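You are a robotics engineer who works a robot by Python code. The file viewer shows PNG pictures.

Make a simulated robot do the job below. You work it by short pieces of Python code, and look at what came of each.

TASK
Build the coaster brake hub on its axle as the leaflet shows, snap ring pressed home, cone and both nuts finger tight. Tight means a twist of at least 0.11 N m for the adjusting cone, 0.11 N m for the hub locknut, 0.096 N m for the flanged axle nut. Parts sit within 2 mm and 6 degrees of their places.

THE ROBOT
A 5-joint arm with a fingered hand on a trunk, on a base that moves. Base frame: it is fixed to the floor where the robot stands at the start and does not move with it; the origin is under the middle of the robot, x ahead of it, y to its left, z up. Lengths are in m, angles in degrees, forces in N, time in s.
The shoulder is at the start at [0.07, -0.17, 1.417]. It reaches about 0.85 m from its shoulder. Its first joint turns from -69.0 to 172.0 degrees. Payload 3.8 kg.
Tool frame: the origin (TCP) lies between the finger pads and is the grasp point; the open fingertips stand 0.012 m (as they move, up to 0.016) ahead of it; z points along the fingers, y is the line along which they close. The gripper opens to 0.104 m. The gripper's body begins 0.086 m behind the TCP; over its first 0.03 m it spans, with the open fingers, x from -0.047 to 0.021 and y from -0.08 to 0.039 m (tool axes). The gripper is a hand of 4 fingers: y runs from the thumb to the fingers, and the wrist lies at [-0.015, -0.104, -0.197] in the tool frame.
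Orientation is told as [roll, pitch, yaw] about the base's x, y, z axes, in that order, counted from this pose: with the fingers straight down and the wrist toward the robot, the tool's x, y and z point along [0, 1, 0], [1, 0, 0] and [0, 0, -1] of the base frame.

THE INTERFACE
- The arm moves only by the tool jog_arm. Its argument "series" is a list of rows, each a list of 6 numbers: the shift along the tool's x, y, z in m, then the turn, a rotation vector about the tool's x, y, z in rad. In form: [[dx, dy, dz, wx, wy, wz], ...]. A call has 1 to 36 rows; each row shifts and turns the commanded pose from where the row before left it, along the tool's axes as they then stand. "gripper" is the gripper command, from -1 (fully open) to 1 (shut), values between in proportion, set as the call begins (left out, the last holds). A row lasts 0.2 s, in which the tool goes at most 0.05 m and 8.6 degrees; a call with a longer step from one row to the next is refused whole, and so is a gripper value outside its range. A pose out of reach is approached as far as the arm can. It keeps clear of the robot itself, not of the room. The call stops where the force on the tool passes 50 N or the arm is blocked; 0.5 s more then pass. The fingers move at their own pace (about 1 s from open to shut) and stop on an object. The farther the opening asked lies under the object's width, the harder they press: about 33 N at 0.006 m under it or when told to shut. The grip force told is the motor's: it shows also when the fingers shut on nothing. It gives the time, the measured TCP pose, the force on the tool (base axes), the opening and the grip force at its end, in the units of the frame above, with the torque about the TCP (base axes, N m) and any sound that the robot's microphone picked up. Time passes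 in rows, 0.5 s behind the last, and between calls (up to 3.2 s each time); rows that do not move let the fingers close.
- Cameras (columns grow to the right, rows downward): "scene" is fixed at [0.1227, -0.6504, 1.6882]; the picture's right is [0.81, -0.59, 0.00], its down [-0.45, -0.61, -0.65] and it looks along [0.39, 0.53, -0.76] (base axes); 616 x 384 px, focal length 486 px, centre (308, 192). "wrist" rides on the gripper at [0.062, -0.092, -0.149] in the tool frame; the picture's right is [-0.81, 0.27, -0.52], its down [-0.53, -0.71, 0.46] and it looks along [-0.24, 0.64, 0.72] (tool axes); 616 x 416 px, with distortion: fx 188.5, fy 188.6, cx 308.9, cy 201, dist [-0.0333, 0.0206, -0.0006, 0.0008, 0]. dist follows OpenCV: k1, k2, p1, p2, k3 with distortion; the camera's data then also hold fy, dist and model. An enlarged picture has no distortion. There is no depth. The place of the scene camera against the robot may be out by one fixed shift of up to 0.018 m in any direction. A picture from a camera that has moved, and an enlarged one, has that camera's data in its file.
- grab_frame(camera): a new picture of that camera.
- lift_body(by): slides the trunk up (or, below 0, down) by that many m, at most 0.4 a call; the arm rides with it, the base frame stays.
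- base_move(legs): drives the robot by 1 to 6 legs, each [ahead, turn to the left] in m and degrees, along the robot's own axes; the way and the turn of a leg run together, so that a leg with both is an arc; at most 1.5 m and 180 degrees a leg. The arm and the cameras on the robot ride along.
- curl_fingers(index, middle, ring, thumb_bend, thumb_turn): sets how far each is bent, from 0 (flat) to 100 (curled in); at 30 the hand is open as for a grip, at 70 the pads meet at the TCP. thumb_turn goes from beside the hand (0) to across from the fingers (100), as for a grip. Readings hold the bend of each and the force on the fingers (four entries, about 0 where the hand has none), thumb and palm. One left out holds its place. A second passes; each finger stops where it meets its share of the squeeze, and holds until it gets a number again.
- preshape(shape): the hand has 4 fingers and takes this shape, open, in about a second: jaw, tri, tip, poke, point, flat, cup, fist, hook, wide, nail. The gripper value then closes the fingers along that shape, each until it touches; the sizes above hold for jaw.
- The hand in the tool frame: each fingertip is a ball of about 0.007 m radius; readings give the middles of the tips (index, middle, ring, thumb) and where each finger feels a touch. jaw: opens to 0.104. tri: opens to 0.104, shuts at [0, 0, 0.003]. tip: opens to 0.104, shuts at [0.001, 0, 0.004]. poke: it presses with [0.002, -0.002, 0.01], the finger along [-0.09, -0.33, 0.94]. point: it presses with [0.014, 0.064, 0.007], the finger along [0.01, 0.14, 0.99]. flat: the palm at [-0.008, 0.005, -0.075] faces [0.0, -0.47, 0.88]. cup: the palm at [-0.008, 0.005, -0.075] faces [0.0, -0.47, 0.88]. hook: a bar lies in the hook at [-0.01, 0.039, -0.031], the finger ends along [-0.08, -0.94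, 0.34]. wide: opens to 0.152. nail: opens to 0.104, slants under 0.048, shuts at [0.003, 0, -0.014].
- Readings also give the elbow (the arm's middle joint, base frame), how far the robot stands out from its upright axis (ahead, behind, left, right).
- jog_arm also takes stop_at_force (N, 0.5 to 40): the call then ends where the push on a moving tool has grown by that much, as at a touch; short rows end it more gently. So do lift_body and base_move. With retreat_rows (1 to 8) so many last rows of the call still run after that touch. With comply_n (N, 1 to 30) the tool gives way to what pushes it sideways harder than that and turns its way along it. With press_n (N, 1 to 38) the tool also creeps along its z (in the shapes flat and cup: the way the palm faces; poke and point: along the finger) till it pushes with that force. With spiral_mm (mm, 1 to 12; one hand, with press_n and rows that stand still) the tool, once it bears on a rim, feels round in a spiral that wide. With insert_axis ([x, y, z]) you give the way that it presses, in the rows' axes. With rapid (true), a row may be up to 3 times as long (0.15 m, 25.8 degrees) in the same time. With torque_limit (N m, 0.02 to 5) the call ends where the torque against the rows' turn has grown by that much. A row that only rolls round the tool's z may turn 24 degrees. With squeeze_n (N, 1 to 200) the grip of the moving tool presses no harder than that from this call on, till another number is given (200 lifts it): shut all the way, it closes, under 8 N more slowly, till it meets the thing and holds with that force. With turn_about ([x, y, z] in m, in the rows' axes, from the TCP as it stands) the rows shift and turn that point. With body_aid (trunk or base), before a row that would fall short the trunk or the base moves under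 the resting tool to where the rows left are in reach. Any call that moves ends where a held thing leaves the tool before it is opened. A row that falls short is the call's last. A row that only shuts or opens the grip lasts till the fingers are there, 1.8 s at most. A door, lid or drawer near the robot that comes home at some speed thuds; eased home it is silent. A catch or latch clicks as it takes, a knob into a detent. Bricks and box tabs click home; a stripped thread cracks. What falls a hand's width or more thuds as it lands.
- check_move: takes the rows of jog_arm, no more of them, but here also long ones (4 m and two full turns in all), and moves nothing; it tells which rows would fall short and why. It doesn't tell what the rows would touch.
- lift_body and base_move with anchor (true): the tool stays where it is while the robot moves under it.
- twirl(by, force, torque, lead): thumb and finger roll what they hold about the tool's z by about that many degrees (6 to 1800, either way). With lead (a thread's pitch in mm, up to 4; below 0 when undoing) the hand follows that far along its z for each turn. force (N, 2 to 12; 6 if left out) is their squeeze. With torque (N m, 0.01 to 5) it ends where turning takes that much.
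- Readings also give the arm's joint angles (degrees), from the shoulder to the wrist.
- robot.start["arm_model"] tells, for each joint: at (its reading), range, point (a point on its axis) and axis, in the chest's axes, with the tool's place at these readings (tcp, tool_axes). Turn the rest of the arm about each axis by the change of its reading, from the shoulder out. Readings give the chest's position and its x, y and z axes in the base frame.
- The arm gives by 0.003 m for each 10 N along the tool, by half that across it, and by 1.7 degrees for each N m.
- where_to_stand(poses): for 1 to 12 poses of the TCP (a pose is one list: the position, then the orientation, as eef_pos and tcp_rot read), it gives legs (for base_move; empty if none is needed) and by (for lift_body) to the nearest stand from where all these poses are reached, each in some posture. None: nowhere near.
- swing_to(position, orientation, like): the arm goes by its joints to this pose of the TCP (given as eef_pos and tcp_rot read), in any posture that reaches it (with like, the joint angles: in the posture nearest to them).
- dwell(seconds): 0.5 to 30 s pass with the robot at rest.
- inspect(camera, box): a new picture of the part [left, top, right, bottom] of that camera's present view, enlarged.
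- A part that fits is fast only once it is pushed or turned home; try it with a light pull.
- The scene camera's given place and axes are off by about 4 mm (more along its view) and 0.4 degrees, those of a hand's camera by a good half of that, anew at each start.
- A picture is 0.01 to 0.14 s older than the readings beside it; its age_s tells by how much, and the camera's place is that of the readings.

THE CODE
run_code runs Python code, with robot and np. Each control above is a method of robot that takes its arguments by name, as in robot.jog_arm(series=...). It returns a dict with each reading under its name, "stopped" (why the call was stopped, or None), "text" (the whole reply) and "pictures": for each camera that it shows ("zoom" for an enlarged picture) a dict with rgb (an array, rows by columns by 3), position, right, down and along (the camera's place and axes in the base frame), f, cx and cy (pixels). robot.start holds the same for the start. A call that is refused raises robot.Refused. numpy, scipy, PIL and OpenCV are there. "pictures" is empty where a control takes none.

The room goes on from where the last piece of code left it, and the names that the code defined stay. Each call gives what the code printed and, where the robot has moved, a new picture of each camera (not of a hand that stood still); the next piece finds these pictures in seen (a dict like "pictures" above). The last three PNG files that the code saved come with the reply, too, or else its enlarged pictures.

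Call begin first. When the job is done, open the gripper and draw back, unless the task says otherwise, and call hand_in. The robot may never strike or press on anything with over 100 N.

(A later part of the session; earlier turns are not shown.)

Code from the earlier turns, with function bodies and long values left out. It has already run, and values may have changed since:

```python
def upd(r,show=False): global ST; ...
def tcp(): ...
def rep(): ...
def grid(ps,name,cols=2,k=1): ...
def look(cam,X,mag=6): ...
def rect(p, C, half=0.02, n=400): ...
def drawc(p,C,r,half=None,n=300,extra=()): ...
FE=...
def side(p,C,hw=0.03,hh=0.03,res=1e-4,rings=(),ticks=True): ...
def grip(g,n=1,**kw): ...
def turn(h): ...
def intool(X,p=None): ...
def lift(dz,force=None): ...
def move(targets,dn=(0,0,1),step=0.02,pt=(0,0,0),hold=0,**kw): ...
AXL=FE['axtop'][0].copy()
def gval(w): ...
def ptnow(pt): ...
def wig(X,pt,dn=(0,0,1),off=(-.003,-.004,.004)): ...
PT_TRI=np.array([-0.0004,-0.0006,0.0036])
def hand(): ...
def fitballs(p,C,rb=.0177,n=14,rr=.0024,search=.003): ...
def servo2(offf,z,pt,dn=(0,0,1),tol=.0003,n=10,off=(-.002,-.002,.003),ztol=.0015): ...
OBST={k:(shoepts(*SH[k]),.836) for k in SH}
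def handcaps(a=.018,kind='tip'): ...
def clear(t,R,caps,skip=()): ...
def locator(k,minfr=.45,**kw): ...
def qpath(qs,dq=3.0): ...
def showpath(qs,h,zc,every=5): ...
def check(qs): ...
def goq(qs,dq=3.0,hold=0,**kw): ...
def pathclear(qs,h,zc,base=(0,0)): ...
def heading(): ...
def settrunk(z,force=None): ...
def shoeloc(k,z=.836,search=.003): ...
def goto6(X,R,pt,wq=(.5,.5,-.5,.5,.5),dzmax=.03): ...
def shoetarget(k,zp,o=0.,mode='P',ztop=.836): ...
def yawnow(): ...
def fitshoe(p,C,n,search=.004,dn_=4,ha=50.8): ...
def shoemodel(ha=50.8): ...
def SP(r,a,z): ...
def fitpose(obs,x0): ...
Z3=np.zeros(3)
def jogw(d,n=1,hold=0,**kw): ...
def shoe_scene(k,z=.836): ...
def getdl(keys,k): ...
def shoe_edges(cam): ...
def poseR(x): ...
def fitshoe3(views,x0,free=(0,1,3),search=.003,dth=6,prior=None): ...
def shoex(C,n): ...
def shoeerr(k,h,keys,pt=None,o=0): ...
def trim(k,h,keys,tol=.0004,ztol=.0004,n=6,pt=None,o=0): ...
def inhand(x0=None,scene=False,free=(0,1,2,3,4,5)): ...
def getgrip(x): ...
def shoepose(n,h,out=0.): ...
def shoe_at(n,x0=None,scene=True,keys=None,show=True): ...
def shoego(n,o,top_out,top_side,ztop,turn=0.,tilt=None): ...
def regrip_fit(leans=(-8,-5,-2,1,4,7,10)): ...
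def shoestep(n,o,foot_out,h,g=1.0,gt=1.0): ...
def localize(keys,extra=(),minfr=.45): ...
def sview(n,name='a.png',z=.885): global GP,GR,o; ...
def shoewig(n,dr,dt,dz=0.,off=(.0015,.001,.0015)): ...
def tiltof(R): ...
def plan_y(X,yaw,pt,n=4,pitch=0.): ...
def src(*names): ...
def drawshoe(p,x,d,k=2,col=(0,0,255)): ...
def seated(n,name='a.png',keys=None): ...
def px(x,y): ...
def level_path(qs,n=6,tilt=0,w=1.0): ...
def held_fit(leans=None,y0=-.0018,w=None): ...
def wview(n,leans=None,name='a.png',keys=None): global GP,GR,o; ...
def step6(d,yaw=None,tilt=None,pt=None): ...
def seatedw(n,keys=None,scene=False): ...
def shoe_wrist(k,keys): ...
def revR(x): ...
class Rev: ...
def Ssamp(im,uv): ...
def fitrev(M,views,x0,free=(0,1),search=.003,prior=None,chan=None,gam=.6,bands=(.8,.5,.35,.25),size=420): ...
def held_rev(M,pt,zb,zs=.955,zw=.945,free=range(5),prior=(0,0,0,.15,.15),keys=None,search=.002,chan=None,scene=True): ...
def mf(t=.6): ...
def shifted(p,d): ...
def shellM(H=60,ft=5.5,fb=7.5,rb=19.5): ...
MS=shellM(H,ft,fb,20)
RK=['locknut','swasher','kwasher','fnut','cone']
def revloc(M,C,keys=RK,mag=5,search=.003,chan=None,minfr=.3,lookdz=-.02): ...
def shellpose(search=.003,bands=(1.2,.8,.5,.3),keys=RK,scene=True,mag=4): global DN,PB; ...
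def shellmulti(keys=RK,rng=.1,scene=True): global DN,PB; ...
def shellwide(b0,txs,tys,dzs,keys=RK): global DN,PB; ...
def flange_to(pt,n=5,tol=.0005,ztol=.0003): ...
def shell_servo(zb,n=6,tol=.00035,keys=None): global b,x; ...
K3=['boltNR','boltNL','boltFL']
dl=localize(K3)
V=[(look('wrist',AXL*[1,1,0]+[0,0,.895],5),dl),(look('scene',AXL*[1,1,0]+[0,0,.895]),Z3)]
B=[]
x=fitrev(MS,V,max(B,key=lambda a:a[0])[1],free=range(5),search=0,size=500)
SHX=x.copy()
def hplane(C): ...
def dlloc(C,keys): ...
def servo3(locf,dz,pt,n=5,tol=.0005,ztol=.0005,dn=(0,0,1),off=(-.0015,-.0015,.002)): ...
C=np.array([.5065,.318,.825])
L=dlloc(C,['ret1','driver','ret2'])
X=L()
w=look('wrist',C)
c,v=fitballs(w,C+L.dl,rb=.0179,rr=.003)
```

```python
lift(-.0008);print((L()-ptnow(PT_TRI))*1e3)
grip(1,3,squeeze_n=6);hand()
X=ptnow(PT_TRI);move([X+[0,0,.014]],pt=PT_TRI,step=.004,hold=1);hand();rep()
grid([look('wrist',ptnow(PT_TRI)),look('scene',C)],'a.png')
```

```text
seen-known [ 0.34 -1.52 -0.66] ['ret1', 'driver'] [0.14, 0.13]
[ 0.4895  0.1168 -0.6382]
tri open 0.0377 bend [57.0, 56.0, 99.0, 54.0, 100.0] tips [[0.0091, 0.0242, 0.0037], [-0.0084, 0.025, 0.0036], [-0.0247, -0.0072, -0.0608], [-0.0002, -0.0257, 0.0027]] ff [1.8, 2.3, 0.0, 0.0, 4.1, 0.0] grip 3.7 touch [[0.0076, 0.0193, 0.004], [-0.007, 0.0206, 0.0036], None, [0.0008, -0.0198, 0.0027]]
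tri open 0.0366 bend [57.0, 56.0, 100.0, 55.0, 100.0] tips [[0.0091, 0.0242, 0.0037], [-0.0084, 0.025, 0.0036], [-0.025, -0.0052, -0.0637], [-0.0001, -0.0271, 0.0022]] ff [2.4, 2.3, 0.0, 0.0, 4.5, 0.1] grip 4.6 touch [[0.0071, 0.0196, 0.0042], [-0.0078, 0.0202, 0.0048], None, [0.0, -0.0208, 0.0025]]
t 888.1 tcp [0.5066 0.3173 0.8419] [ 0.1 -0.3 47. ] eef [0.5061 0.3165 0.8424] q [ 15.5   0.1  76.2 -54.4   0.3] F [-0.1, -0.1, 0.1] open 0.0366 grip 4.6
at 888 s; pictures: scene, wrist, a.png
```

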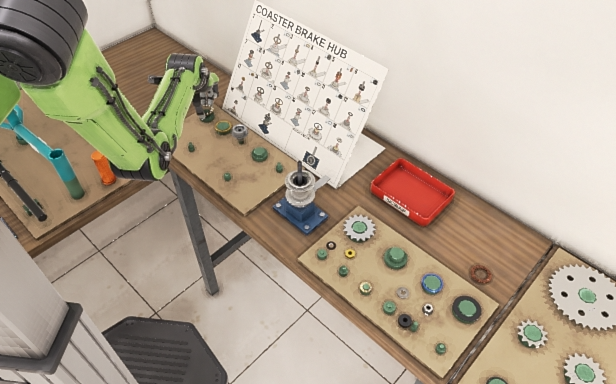

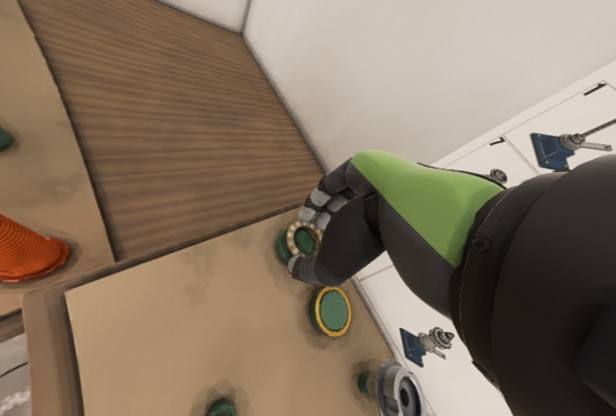

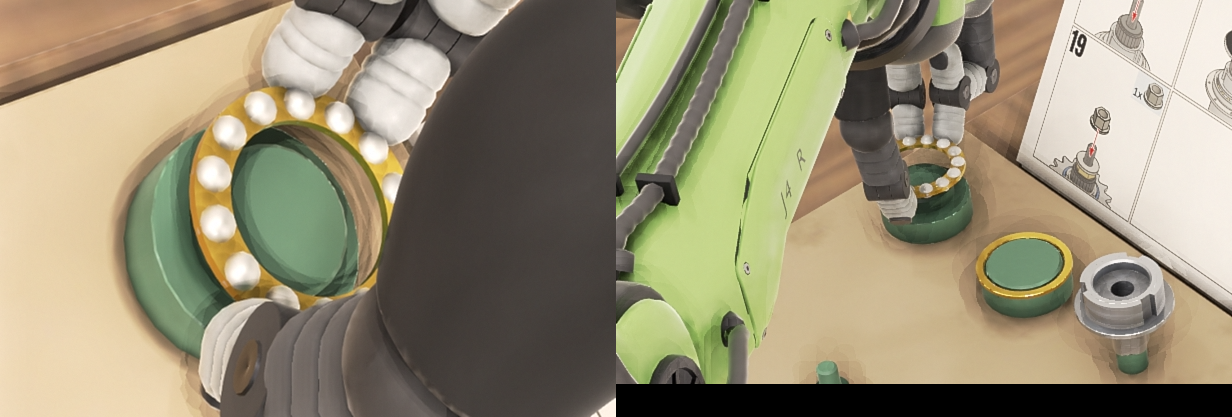

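```python
X=ptnow(PT_TRI);move([[X[0],X[1],.92]],pt=PT_TRI);settrunk(1.45);move([[.49,.30,1.0]],pt=PT_TRI);turn(7.3);move([[AXL[0],AXL[1],.99]],pt=PT_TRI,hold=1)
lift(-.052,3);rep();hand();localize.last=np.zeros(3)
dl=localize(K3);Ct=ptnow(PT_TRI);V=[(look('wrist',Ct),dl),(look('scene',Ct),Z3)];res=[]
for ri in (14.5,14.8,15.1):
  for ro in (20.7,21,21.3):
    for hh in (1,1.3,1.6):
        M=Rev([(ri,hh),(ro,hh),(ro,-hh),(ri,-hh)],sil=[]);x=fitrev(M,V,np.r_[Ct-dl,0,0],free=range(5),search=.002,chan=(1,0,-1),prior=(0,0,0,.1,.1));res.append((round(sum(fitrev.fr),2),ri,ro,hh,x))
res.sort(key=lambda a:-a[0]);print([r[:4] for r in res[:4]]);_,ri,ro,hh,x=res[0];MR=Rev([(ri,hh),(ro,hh),(ro,-hh),(ri,-hh)],sil=[])
x=fitrev(MR,V,x,free=range(5),search=0,chan=(1,0,-1),size=500);print((x[:3]-SHX[:3])*1e3,np.degrees(x[3:]),intool(x[:3]+dl)*1e3);grid(fitrev.vis+[v[0] for v in V],'a.png')
```

```text
chest [-0.0003 -0.0027  1.4497] heading 7.56 [0.0004, -0.0003, 7.4]
t 899.1 tcp [ 0.5213 -0.0906  0.9415] [-0.   0.2  7.4] eef [ 0.522  -0.0904  0.9412] q [  4.8   0.2 106.8 -74.8   0.3] F [0.2, -0.3, -0.5] open 0.0363 grip 5.2 
tri open 0.0363 bend [57.0, 56.0, 100.0, 55.0, 100.0] tips [[0.0091, 0.0242, 0.0037], [-0.0084, 0.025, 0.0036], [-0.025, -0.0052, -0.0637], [0.0003, -0.0256, 0.0028]] ff [2.2, 2.3, 0.0, 0.0, 4.4, 0.0] grip 5.2 touch [[0.0069, 0.0189, 0.0036], [-0.0068, 0.0205, 0.0045], None, [-0.0008, -0.0208, 0.0032]]
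seen-known [-0.25 -0.1  -1.01] ['boltNR', 'boltNL', 'boltFL'] [0.08, 0.05, 0.03]
[(0.73, 14.8, 21, 1), (0.73, 14.8, 21, 1.3), (0.71, 14.8, 20.7, 1.3), (0.7, 14.5, 20.7, 1)]
[-0.35    0.4512 18.1258] [-1.2905  2.4328] [-0.6144 -0.8333  3.4249]
at 899 s; pictures: scene, wrist, a.png
```

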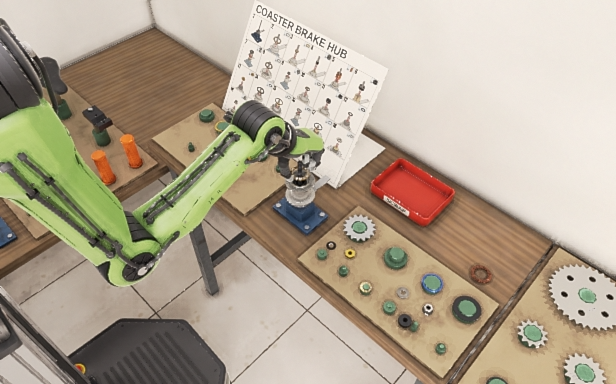

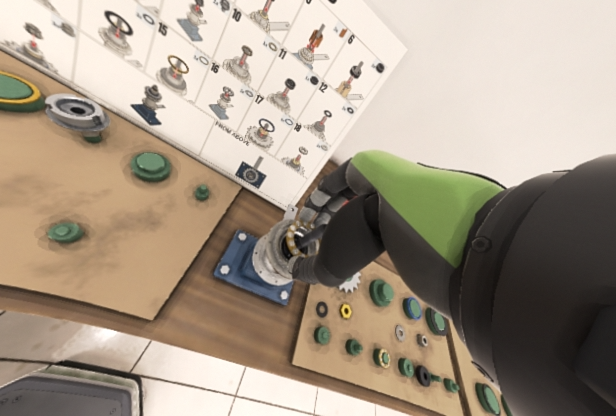

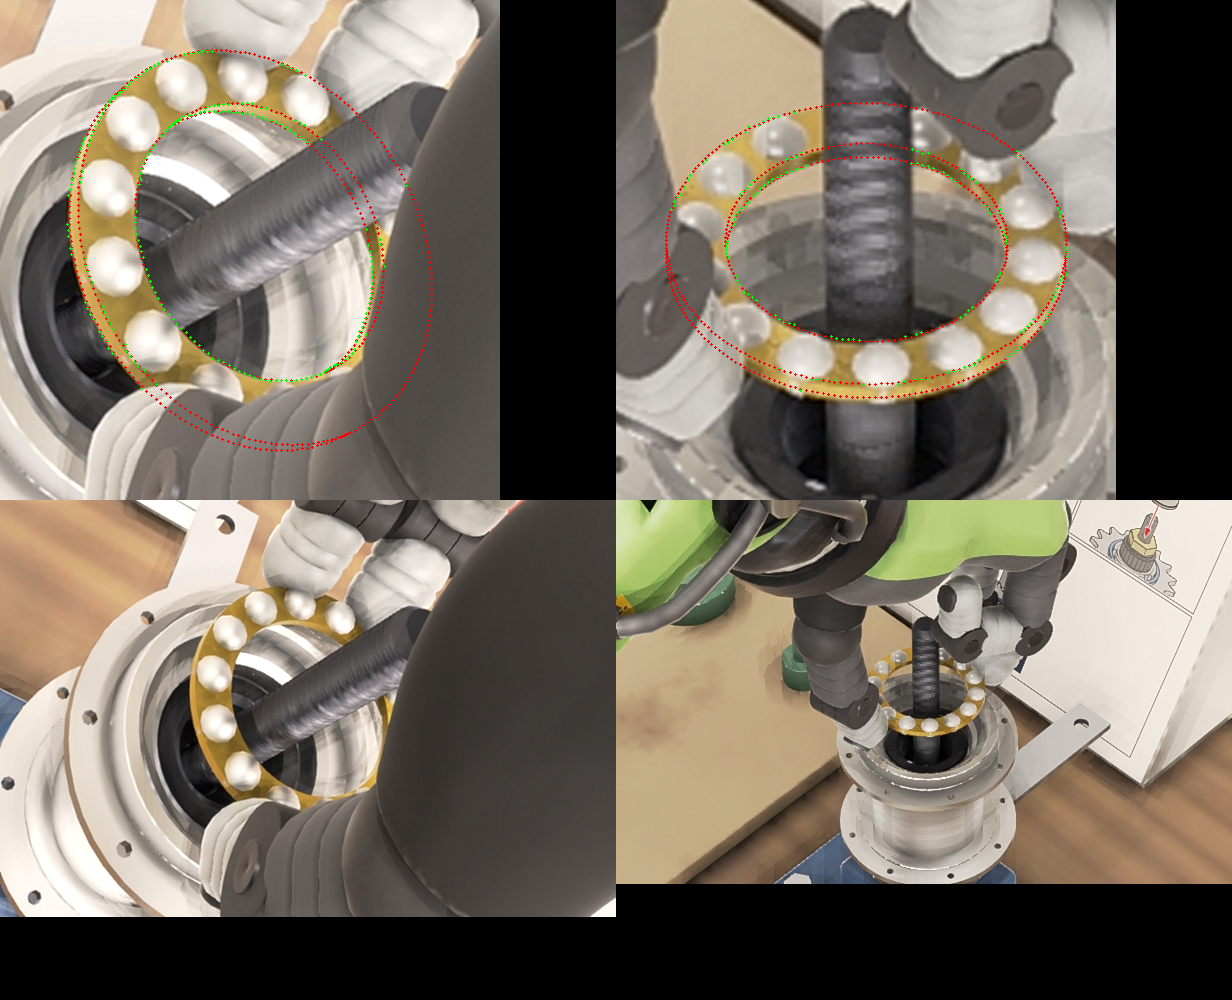

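```python
MR=Rev([(14.7,1.2),(20.9,1.2),(20.9,-1.2),(14.7,-1.2)],sil=[]);PR=intool(x[:3]+dl)
def ret_off():
    dl=localize(K3);Ct=ptnow(PR);V=[(look('wrist',Ct-[0,0,.01],5),dl),(look('scene',Ct),Z3)]
    xs=fitrev(MS,V,SHX,free=(0,1),search=.0006);fs=fitrev.fr;v=fitrev.vis
    x=fitrev(MR,V,np.r_[Ct-dl,0,0],free=range(5),search=.0015,chan=(1,0,-1),prior=(0,0,0,.4,.4));ret_off.vis=v+fitrev.vis;ret_off.x=x
    print('   shell',((xs[:2]-AXL[:2])*1e3).round(2),fs,'ring',fitrev.fr,'over rim',round((x[2]-xs[2])*1e3,1),'tilt',np.degrees(x[3:]).round(1),end=' ');return (x[:3]-xs[:3])*[1,1,0]
lift(-.0098,2.5);zt=ptnow(PR)[2]
o_=servo2(ret_off,zt,PR,tol=.0003,n=6,off=(-.0015,-.0015,.002),ztol=.001);rep();grid(ret_off.vis,'a.png')
```

```text
seen-known [-0.22  0.21 -0.99] ['boltNR', 'boltNL', 'boltFL'] [0.16, 0.12, 0.07]
   shell [-0.29 -0.9 ] [0.54, 0.57] ring [0.41, 0.25] over rim 8.7 tilt [-1.7  0.9]   off [-0.41  0.35] z 0.9286
seen-known [ 0.14 -0.22 -0.95] ['boltNR', 'boltNL', 'boltFL'] [0.13, 0.13, 0.01]
   shell [-0.35 -0.88] [0.52, 0.53] ring [0.4, 0.25] over rim 7.8 tilt [-1.5  0.6]   off [0.27 0.3 ] z 0.9278
seen-known [-0.22  0.02 -0.86] ['boltNR', 'boltNL', 'boltFL'] [0.08, 0.11, 0.05]
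   shell [-0.32 -0.9 ] [0.53, 0.54] ring [0.42, 0.27] over rim 8.7 tilt [-1.4  0.9]   off [ 0.19 -0.02] z 0.9288
t 902.0 tcp [ 0.5217 -0.0909  0.9322] [ 0.  -0.2  7.1] eef [ 0.523  -0.0913  0.9314] q [  4.6   0.3 107.  -74.4   0.6] F [0.3, 0.1, 0.2] open 0.0363 grip 4.6
at 902 s; pictures: scene, wrist, a.png
```

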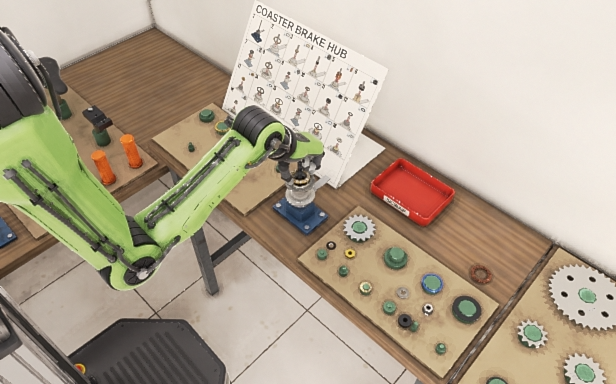

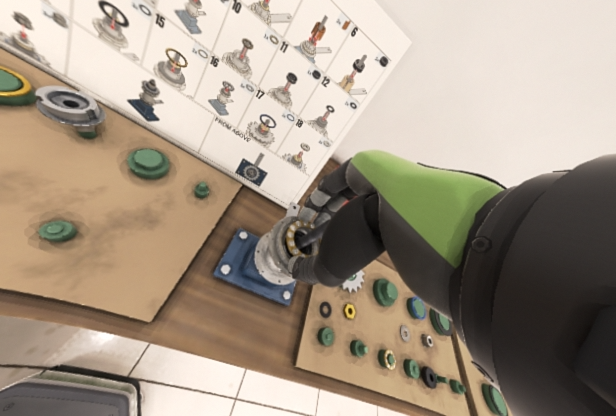

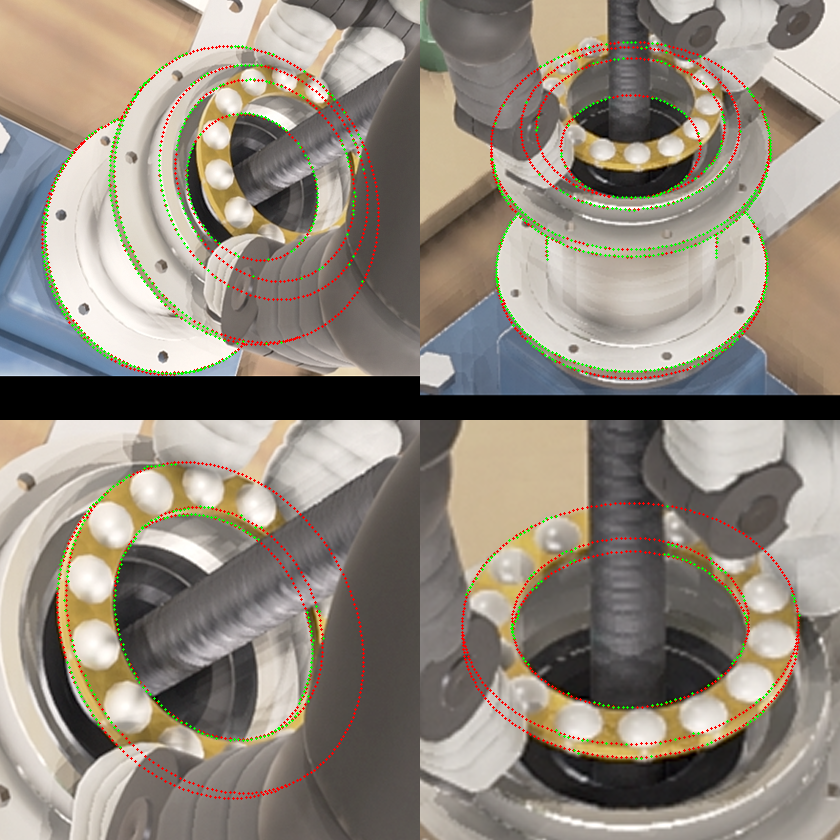

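```python
r=lift(-.002,2.5);print(r['stopped'],mf());o_=ret_off();print(o_*1e3)
if np.linalg.norm(o_)>.0005: o_=servo2(ret_off,ptnow(PR)[2],PR,tol=.0004,n=4,off=(-.001,-.001,.0015))
if np.linalg.norm(o_)<.0006:
    grip(gval(.048),2);lift(.012);lift(.06,3)
dl=localize(K3);Ct=SHX[:3]-[0,0,.002];V=[(look('wrist',Ct),dl),(look('scene',Ct),Z3)]
x=fitrev(MR,V,np.r_[Ct,0,0],free=range(5),search=.0015,chan=(1,0,-1),size=500);print((x[:3]-SHX[:3])*1e3,np.degrees(x[3:]),fitrev.fr);grid(fitrev.vis+[v[0] for v in V],'a.png')
```

```text
None [0.55 0.3  1.54]
seen-known [-0.71  0.18 -1.66] ['boltNR', 'boltNL', 'boltFL'] [0.07, 0.11, 0.07]
   shell [-0.28 -0.98] [0.45, 0.52] ring [0.41, 0.26] over rim 7.6 tilt [-0.8  0.1] [-0.0112 -0.0121  0.    ]
seen-known [ 0.62 -0.14 -1.04] ['boltNR', 'boltNL', 'boltFL'] [0.12, 0.06, 0.07]
[ 0.2819  0.3799 -1.8674] [-1.0804  0.7018] [0.52, 0.42]
at 910 s; pictures: scene, wrist, a.png
```

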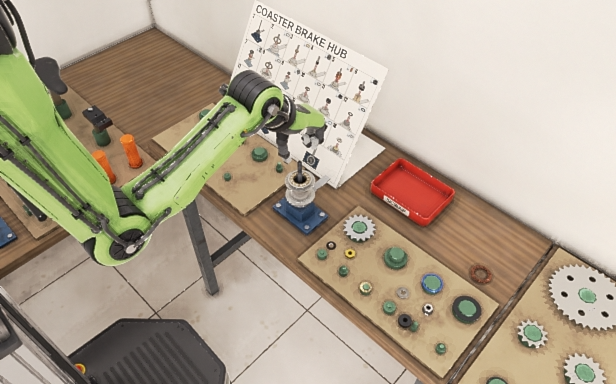

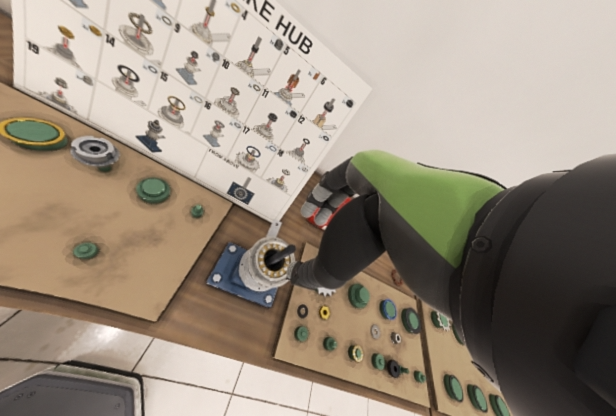

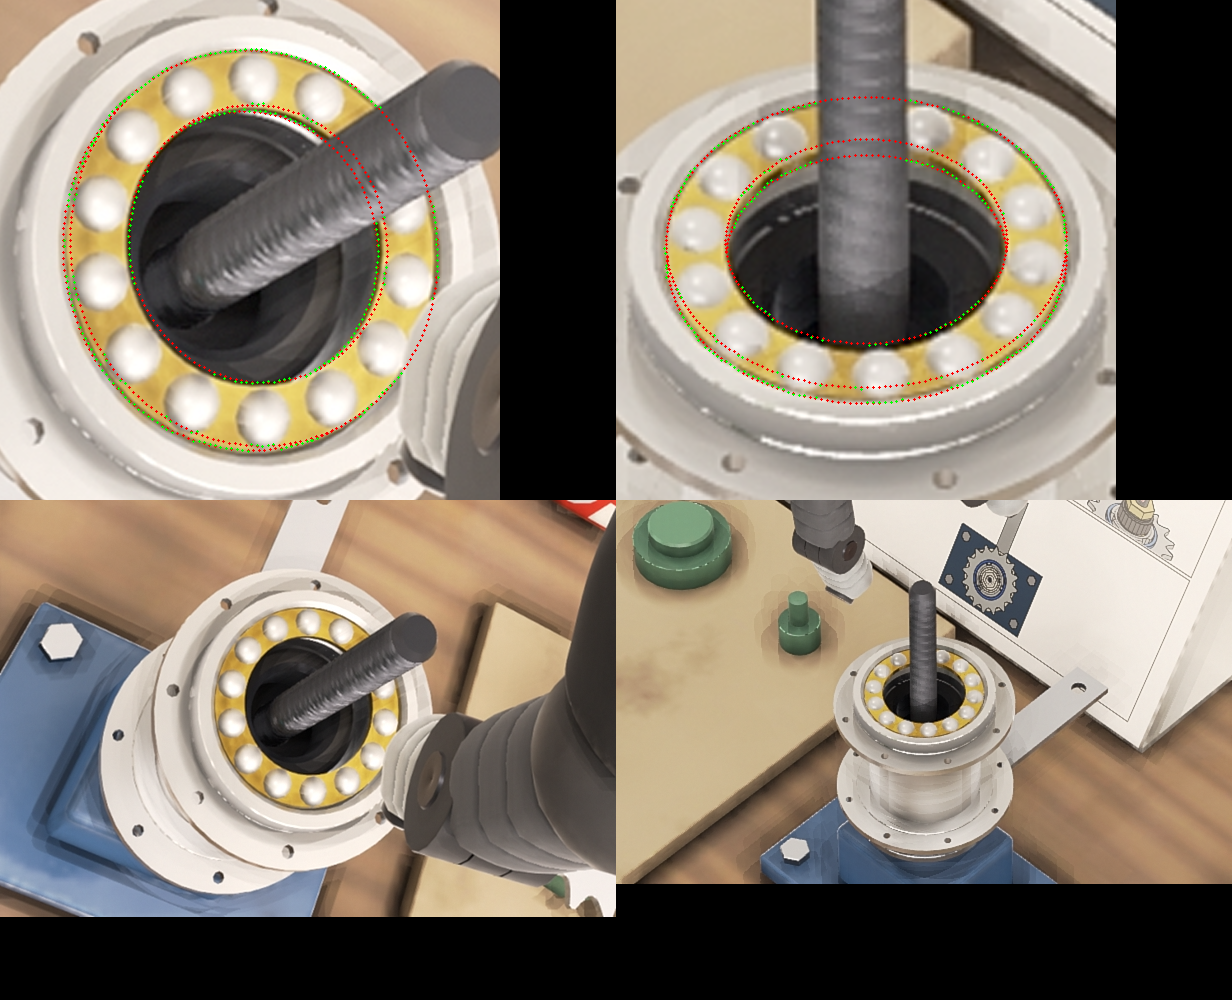

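```python
X=ptnow(PT_TRI);move([[X[0],X[1],1.005]],pt=PT_TRI);settrunk(1.45);C=np.array([.5305,.180,.848]);turn(hplane(C));move([[C[0],C[1],.99]],pt=PT_TRI);settrunk(1.38);move([[C[0],C[1],.895]],pt=PT_TRI,hold=1);rep()
dl=localize(['ret1','driver','ret2']);w=shifted(look('wrist',C),dl);s=look('scene',C-[0,0,.01])
grid([w,rect(w,C+[0,0,.012],.025,500),side(w,C-[0,0,.005],.025,.035,1.4e-4),side(s,C-[0,0,.005],.025,.035,1.4e-4)],'a.png')
```

```text
chest [-0.0001 -0.0029  1.4509] heading 35.11 [-0.0016, -0.0023, 35.0]
t 916.0 tcp [0.5295 0.1804 0.8993] [ 0.2  0.4 34.6] eef [0.5306 0.1792 0.9003] q [  9.3   0.1  96.2 -68.9   0.6] F [-0.8, 0.6, -0.2] open 0.0479 grip 0.0 
seen-known [-0.13 -0.03 -1.57] ['ret1', 'driver', 'ret2'] [0.02, 0.09, 0.09]
at 916 s; pictures: scene, wrist, a.png
```

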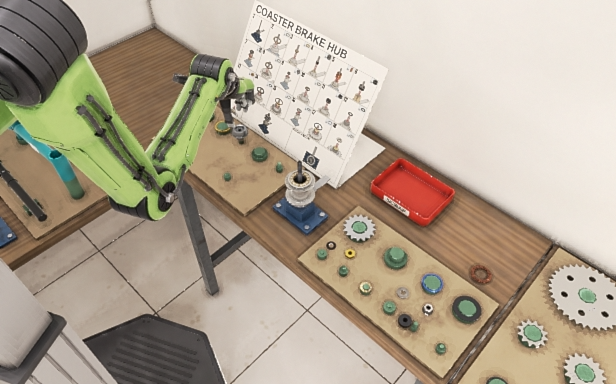

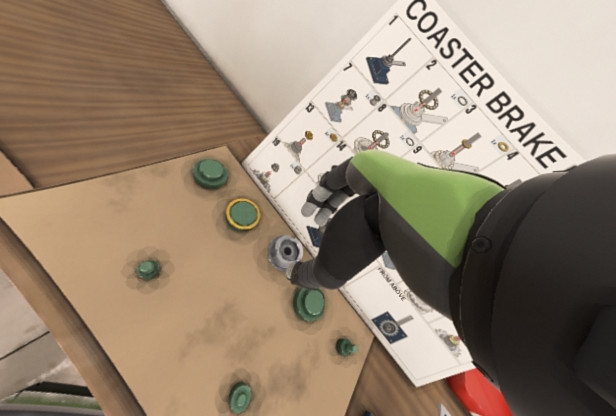

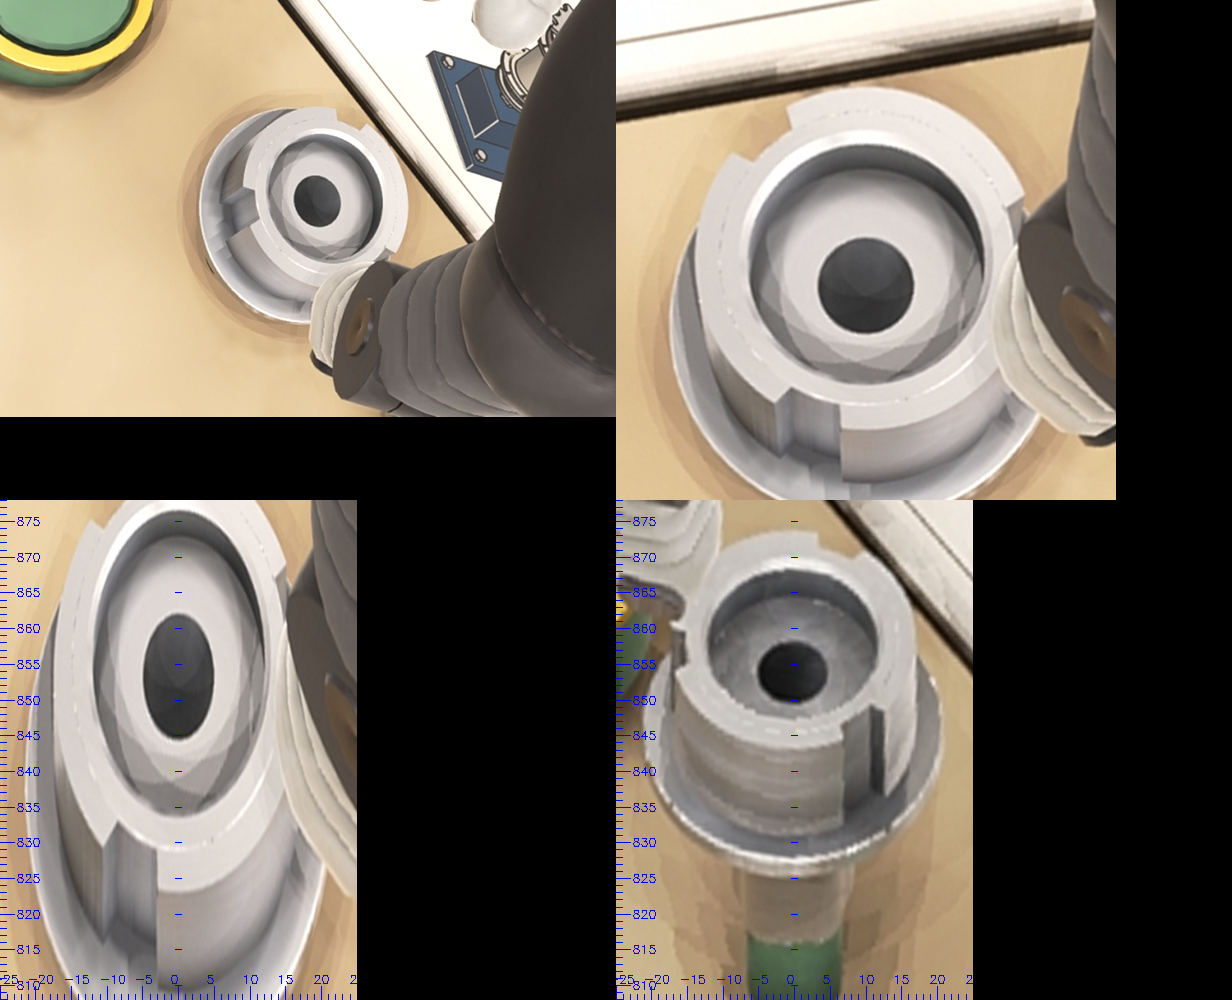

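```python
def drvM(ft=12.5,fb=14.3,rf=21,rh=17,rc=11.7,dc=6.2): return Rev([(5,-dc),(rc,-dc),(rc,-1),(rc+1,0),(rh,0),(rh,-ft),(rf,-ft),(rf,-fb),(14,-fb),(14,-18),(8.5,-20),(8.5,-36.5),(7,-37.8),(5,-37.8)],use=[0,2,4,6,7],sil=[4,10],ds=.0008)
V=[(w,Z3),(s,Z3)];res=[];x0=np.array([.5305,.18,.860,0,0])
for ft in (12,12.5,13):
  for th in (1.2,1.8):
    for dc in (5.5,6,6.5):
      for rc in (11.6,12):
        x=fitrev(drvM(ft,ft+th,dc=dc,rc=rc),V,x0,free=(0,1,2),search=0,bands=(.6,.35,.25));res.append((round(sum(fitrev.fr),2),ft,th,dc,rc,x))
res.sort(key=lambda a:-a[0]);print([r[:5] for r in res[:4]]);_,ft,th,dc,rc,x=res[0];MD=drvM(ft,ft+th,dc=dc,rc=rc);x=fitrev(MD,V,x,free=range(5),search=0,size=500);print(x,fitrev.fr);DRV=x[:3].copy();v=list(fitrev.vis)
PTD=np.array([-.0004,0.,.0036]);Ld=revloc(MD,DRV,keys=['ret1','driver','ret2'],mag=6,lookdz=-.008)
grip(gval(.046),1,squeeze_n=10);print(clear(DRV-[0,0,.0005],tcp()[1],handcaps(.03,'tri'),skip=('driver',)))
servo3(Ld,.012,PTD,n=2,ztol=.001);grid(v+Ld.vis,'a.png')
```

```text
[(1.04, 13, 1.8, 5.5, 12), (1.01, 12, 1.2, 5.5, 12), (0.99, 12.5, 1.8, 5.5, 12), (0.96, 13, 1.2, 5.5, 12)]
[ 0.5304  0.18    0.8591 -0.0024  0.0046] [0.61, 0.44]
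[(np.float64(35.4), 'leaflet'), (np.float64(36.3), 'board'), (np.float64(36.9), 'spacer'), (np.float64(43.0), 'peg_ret2')]
seen-known [ 1.05 -0.14 -0.69] ['ret1', 'driver', 'ret2'] [0.05, 0.09, 0.06]
   fit [0.59] moved [-0.1   0.01]    err [  0.6    0.31 -26.05]
seen-known [ 0.69 -0.25 -1.04] ['ret1', 'driver', 'ret2'] [0.01, 0.1, 0.09]
   fit [0.65] moved [-0.06 -0.02]    err [ 0.37 -0.78  1.57]
seen-known [ 0.52  0.09 -0.83] ['ret1', 'driver', 'ret2'] [0.03, 0.11, 0.09]
   fit [0.64] moved [-0.04 -0.05]    err [-0.54 -0.83  0.48]
at 918 s; pictures: scene, wrist, a.png
```

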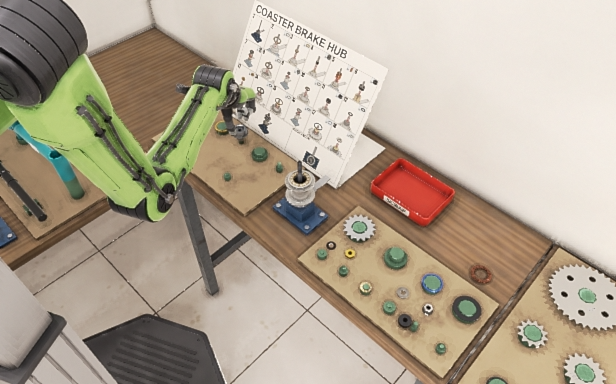

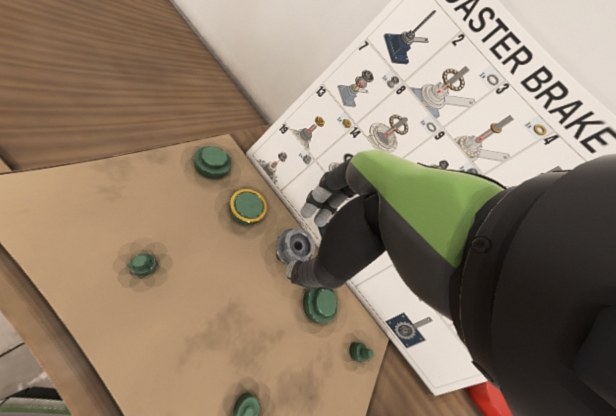

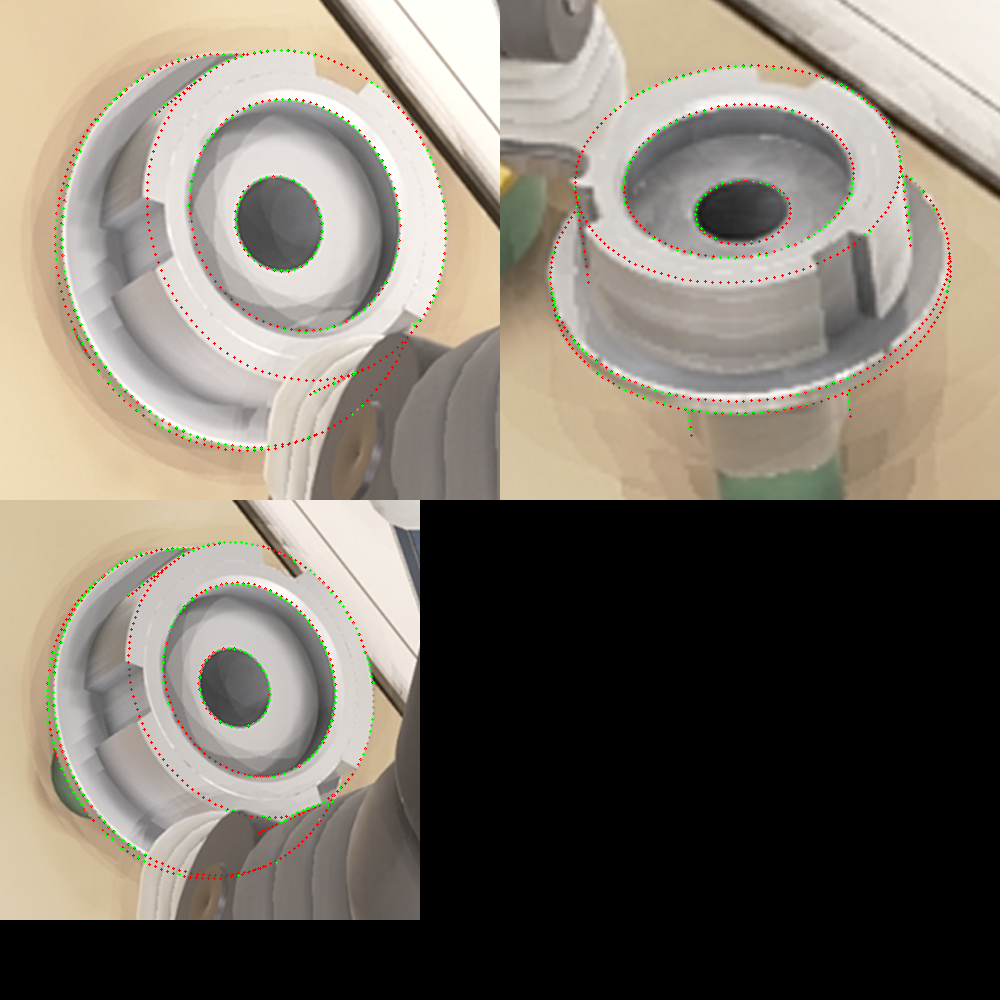

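```python
c=Ld();move([c-[0,0,.004]],pt=PTD,step=.006,hold=1,stop_at_force=4);servo3(Ld,-.004,PTD,n=4)
grip(1,3,squeeze_n=7);grip(1,2,squeeze_n=10);hand();rep();c=Ld();PD=intool(c);print(PD*1e3)
r=lift(.008,5);print(r['stopped'],mf());hand()
def revpose(M,pt,up_t=None,keys=RK,mag=6,lookdz=-.008,search=.001,prior=(0,0,0,.05,.05),chan=None,scene=True,free=range(5)):
    t,R=tcp();dl=localize(keys);top=t+R@pt;up_=R@up_t if up_t is not None else np.array([0,0,1.]);V=[(look('wrist',top+[0,0,lookdz],mag),dl)]+([(look('scene',top+[0,0,lookdz]),Z3)] if scene else [])
    x=fitrev(M,V,np.r_[top-dl,-up_[1],up_[0]],free=free,search=search,prior=prior,chan=chan,bands=(1.2,.8,.5,.3),size=500);revpose.V=V;revpose.dl=dl
    pt=R.T@(x[:3]+dl-t);ut=R.T@revR(x)[:,2];print('   fit',fitrev.fr,'at',x[:3].round(4),'tilt',np.degrees(x[3:]).round(1),'in tool',(pt*1e3).round(1),'up',np.degrees(ut[:2]).round(1));return x,pt,ut
x,PD,UD=revpose(MD,PD,keys=['ret1','ret2','spacer'][:2]);grid(fitrev.vis,'a.png')
```

```text
seen-known [ 0.51  0.09 -0.83] ['ret1', 'driver', 'ret2'] [0.02, 0.11, 0.09]
   fit [0.62] moved [-0.04 -0.05] seen-known [ 0.19 -0.49 -1.35] ['ret1', 'driver', 'ret2'] [0.04, 0.09, 0.11]
   fit [0.54] moved [-0. -0.]    err [ 0.9  -0.18  0.98]
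seen-known [ 0.13  0.22 -0.97] ['ret1', 'driver', 'ret2'] [0.11, 0.11, 0.01]
   fit [0.53] moved [-0.01 -0.07]    err [-0.15 -0.05 -0.32]
tri open 0.0285 bend [60.0, 59.0, 100.0, 59.0, 100.0] tips [[0.0088, 0.0208, 0.0033], [-0.0095, 0.0222, 0.0038], [-0.0255, -0.0048, -0.0654], [-0.0001, -0.022, 0.0022]] ff [4.4, 4.8, 0.2, 0.0, 8.8, 0.0] grip 10.1 touch [[0.0058, 0.0163, 0.0046], [-0.0069, 0.0176, 0.0047], None, [0.0006, -0.0161, 0.0031]]
t 922.8 tcp [0.5309 0.1797 0.8577] [-0.1 -0.4 34.9] eef [0.5314 0.1801 0.8584] q [  8.3   0.2  88.8 -59.7   0.2] F [0.23, 0.4, 0.04] open 0.0285 grip 10.1 
seen-known [ 0.47 -0.64 -1.25] ['ret1', 'driver', 'ret2'] [0.07, 0.2, 0.14]
   fit [0.53] moved [ 0.01 -0.17] [-0.375  -0.2576 -0.2224]
None [ 0.1   0.57 -1.17]
tri open 0.028 bend [60.0, 59.0, 100.0, 60.0, 100.0] tips [[0.0088, 0.0208, 0.0033], [-0.0095, 0.0222, 0.0038], [-0.0243, -0.0047, -0.0661], [-0.0001, -0.022, 0.0022]] ff [4.4, 4.7, 0.0, 0.0, 8.7, 0.0] grip 10.7 touch [[0.0062, 0.0156, 0.0039], [-0.0068, 0.0169, 0.004], None, [0.0001, -0.0157, 0.0029]]
seen-known [ 0.12  0.14 -1.53] ['ret1', 'ret2'] [0.04, 0.05]
   fit [0.52, 0.33] at [0.5298 0.1801 0.8675] tilt [-1.9  2.1] in tool [-0.2 -0.3 -0.4] up [0.4 3.2]
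at 925 s; pictures: scene, wrist, a.png
```

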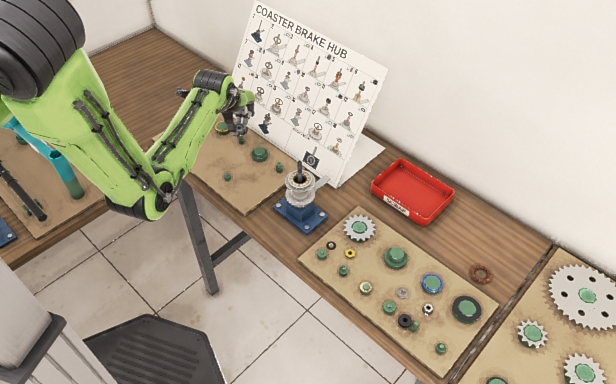

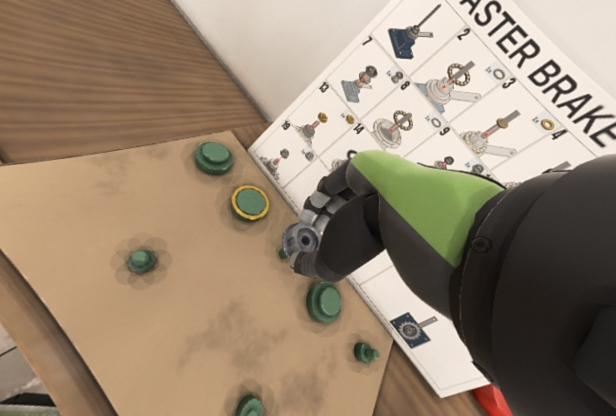

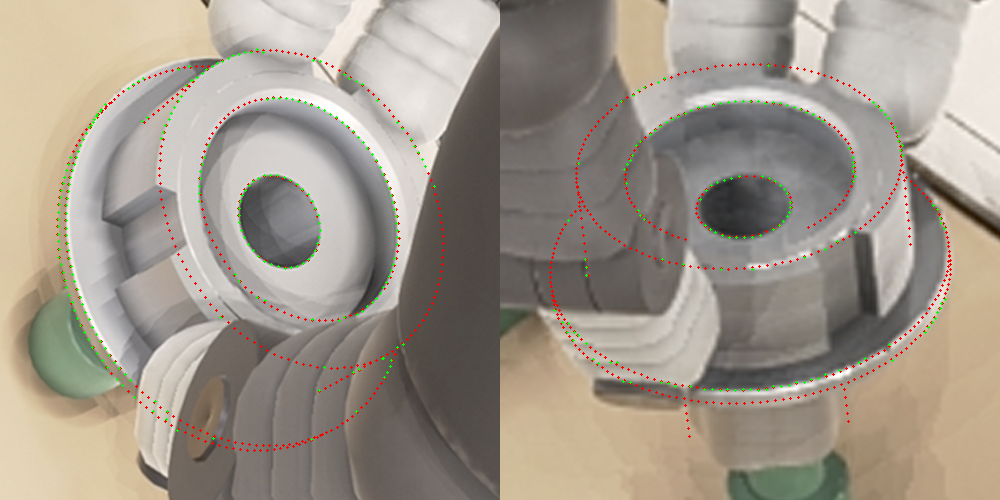

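```python
lift(.022,4);X=ptnow(PD);move([[X[0]-.01,X[1],.94]],pt=PD);settrunk(1.46);move([[.52,.175,1.028]],pt=PD);turn(7.3);move([[AXL[0],AXL[1],1.024]],pt=PD,hold=2);rep();hand()
localize.last=np.zeros(3);x,PD,UD=revpose(MD,PD,UD,keys=K3,lookdz=-.015,search=.002)
(w,dl),(s,_)=revpose.V;Cc=AXL*[1,1,0]+[0,0,.995];grid(fitrev.vis+[side(shifted(w,dl),Cc,.025,.035,1.4e-4),side(s,Cc,.025,.035,1.4e-4)],'a.png')
```

```text
chest [-0.0009 -0.0035  1.4607] heading 7.75 [-0.0028, 0.0005, 7.7]
t 932.7 tcp [ 0.522  -0.0902  1.0236] [-0.   0.   7.4] eef [ 0.5222 -0.0892  1.0248] q [  5.7   0.3 109.8 -78.5   0.5] F [-0.3, -0.35, -1.19] open 0.028 grip 9.8 
tri open 0.028 bend [60.0, 59.0, 100.0, 60.0, 100.0] tips [[0.0088, 0.0198, 0.0043], [-0.0098, 0.0204, 0.0027], [-0.0243, -0.0047, -0.0661], [-0.0001, -0.022, 0.0022]] ff [4.0, 5.4, 0.1, 0.1, 8.8, 0.0] grip 9.8 touch [[0.0062, 0.0164, 0.0041], [-0.0074, 0.0168, 0.0032], None, [-0.0003, -0.0166, 0.0036]]
seen-known [ 0.01 -0.95 -1.21] ['boltNR', 'boltNL', 'boltFL'] [0.15, 0.16, 0.1]
   fit [0.51, 0.43] at [ 0.522  -0.0896  1.0245] tilt [-1.7  2.1] in tool [-0.3 -0.   0.3] up [1.4 2.2]
at 933 s; pictures: scene, wrist, a.png
```

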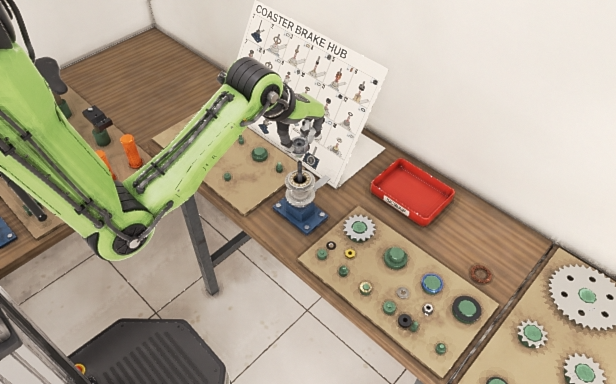

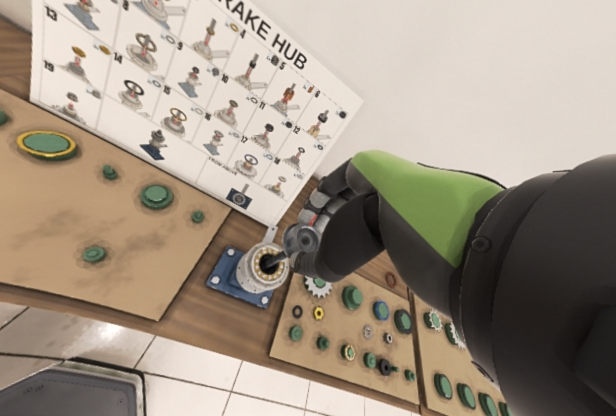

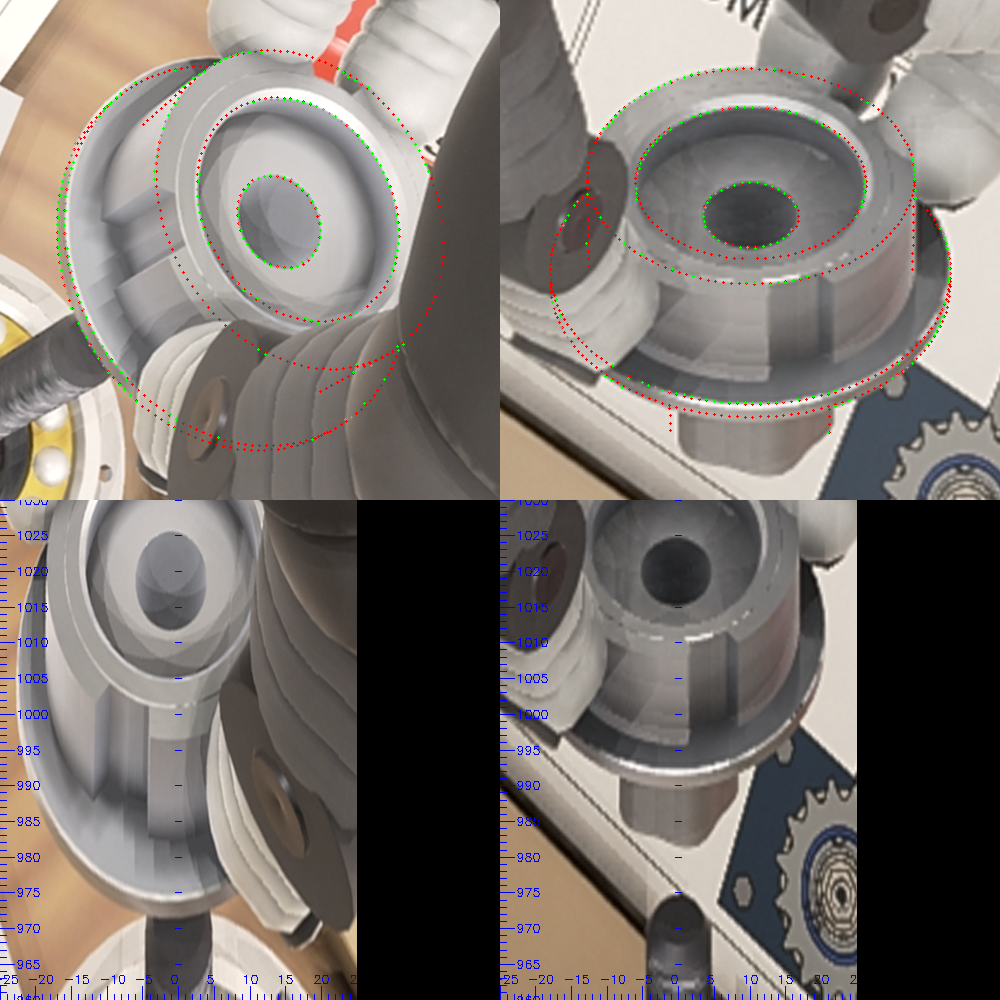

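```python
V=revpose.V;res=[]
def drvM(ft=12.5,fb=14.3,rf=21,rh=17,rc=11.7,dc=6.2): return Rev([(5,-dc),(rc,-dc),(rc,-1),(rc+1,0),(rh,0),(rh,-ft+.6),(rf-.6,-ft+.6),(rf,-ft),(rf,-fb),(14,-fb),(14,-18),(8.3,-20),(8.3,-36.5),(7,-37),(5,-37)],use=[0,2,4,7,8],sil=[4,11],ds=.0008)
for ft in (12.5,13,13.5):
  for fb in (14,14.5,15):
    for dc in (5,5.5,6):
      for rf in (21,21.4):
        y=fitrev(drvM(ft,fb,dc=dc,rc=12,rf=rf),V,x,free=range(5),search=0,bands=(.6,.35,.25));res.append((round(sum(fitrev.fr),2),ft,fb,dc,rf,np.degrees(y[3:]).round(1),y))
res.sort(key=lambda a:-a[0]);print(*[r[:6] for r in res[:8]],sep='\n');_,ft,fb,dc,rf,_,x=res[0];MD=drvM(ft,fb,dc=dc,rc=12,rf=rf);x=fitrev(MD,V,x,free=range(5),search=0,size=600);grid(fitrev.vis,'a.png')
```

```text
(1.03, 13.5, 14, 5, 21.4, array([0.3, 0.2]))
(1.02, 12.5, 14.5, 5, 21, array([0.5, 0.4]))
(0.97, 13, 15, 5.5, 21, array([-1.7,  2. ]))
(0.96, 12.5, 15, 5.5, 21, array([-1.2,  1.1]))
(0.94, 12.5, 14.5, 5.5, 21, array([-1. ,  0.8]))
(0.9, 12.5, 15, 5, 21, array([-1.2,  1.1]))
(0.9, 13, 14.5, 5.5, 21, array([-1.9,  2.2]))
(0.89, 12.5, 14, 5.5, 21.4, array([-1.3,  2.7]))
at 933 s; pictures: a.png
```

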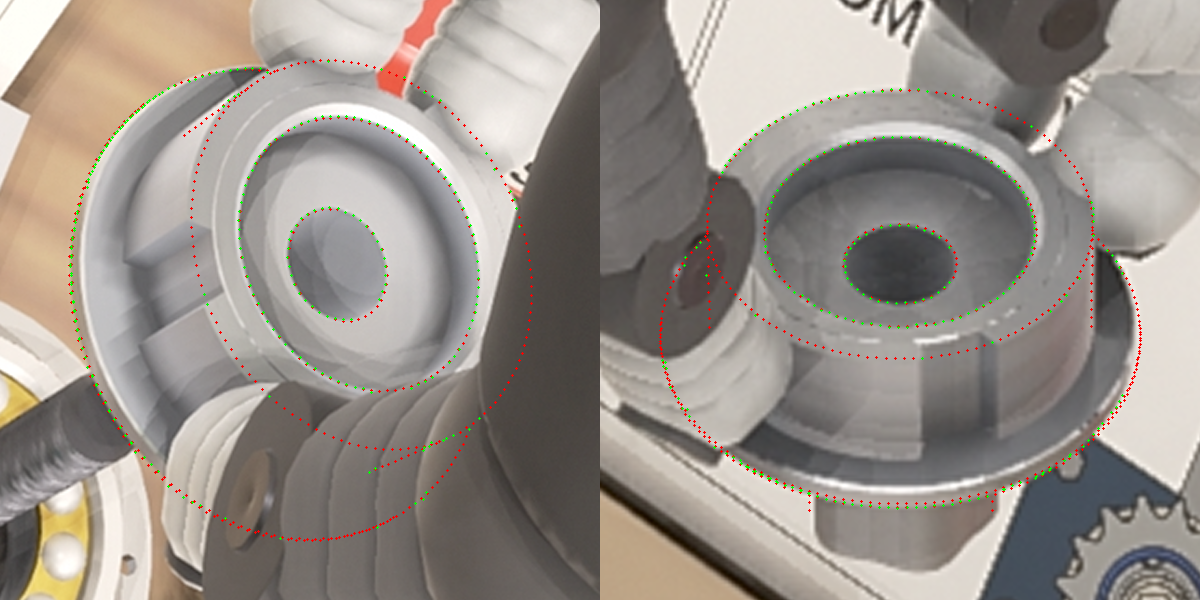

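```python
MD=drvM(12.5,14.5,dc=5,rc=12,rf=21);hd=held_rev(MD,PD,-.037,zs=.955,zw=None,keys=K3,prior=(0,0,0,.6,.6))
o_=servo2(hd,AXL[2]+.037+.003,PD,tol=.0004,n=6)
if np.linalg.norm(o_)<.0006:
    r=lift(-.012,2.5);print(r['stopped'],mf());hd()
s=hd.V[1][0];grid(hd.vis+[hd.V[0][0],side(s,AXL*[1,1,0]+[0,0,.975],.025,.03,1.4e-4)],'a.png')
```

```text
seen-known [ 0.05 -0.95 -1.39] ['boltNR', 'boltNL', 'boltFL'] [0.14, 0.14, 0.12]
    [np.float64(0.03), 9.3] fit [0.52, 0.5] in tool [-0.6 -0.3  0.8] tilt [0.8 0.4] top z 1.0243 bottom z 0.9873   off [0.08 1.41] z 1.0233
seen-known [-0.19 -1.25 -1.57] ['boltNR', 'boltNL', 'boltFL'] [0.2, 0.13, 0.11]
    [np.float64(0.0), 9.3] fit [0.49, 0.5] in tool [-0.7 -0.2  0.9] tilt [1.  0.5] top z 1.0121 bottom z 0.9751   off [-0.12 -0.77] z 1.0111
seen-known [-0.73 -0.31 -1.45] ['boltNR', 'boltNL', 'boltFL'] [0.05, 0.05, 0.01]
    [np.float64(0.03), 9.3] fit [0.52, 0.47] in tool [-0.2 -0.5  0.5] tilt [0.3 0.7] top z 1.0119 bottom z 0.9749   off [-0.06 -0.07] z 1.0107
None [-0.31 -0.06 -1.01]
seen-known [ 0.35  0.32 -0.4 ] ['boltNR', 'boltNL', 'boltFL'] [0.07, 0.08, 0.05]
    [np.float64(0.03), 9.3] fit [0.52, 0.49] in tool [-0.5 -0.   1.3] tilt [0.2 0.4] top z 1.0005 bottom z 0.9635
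at 936 s; pictures: scene, wrist, a.png
```

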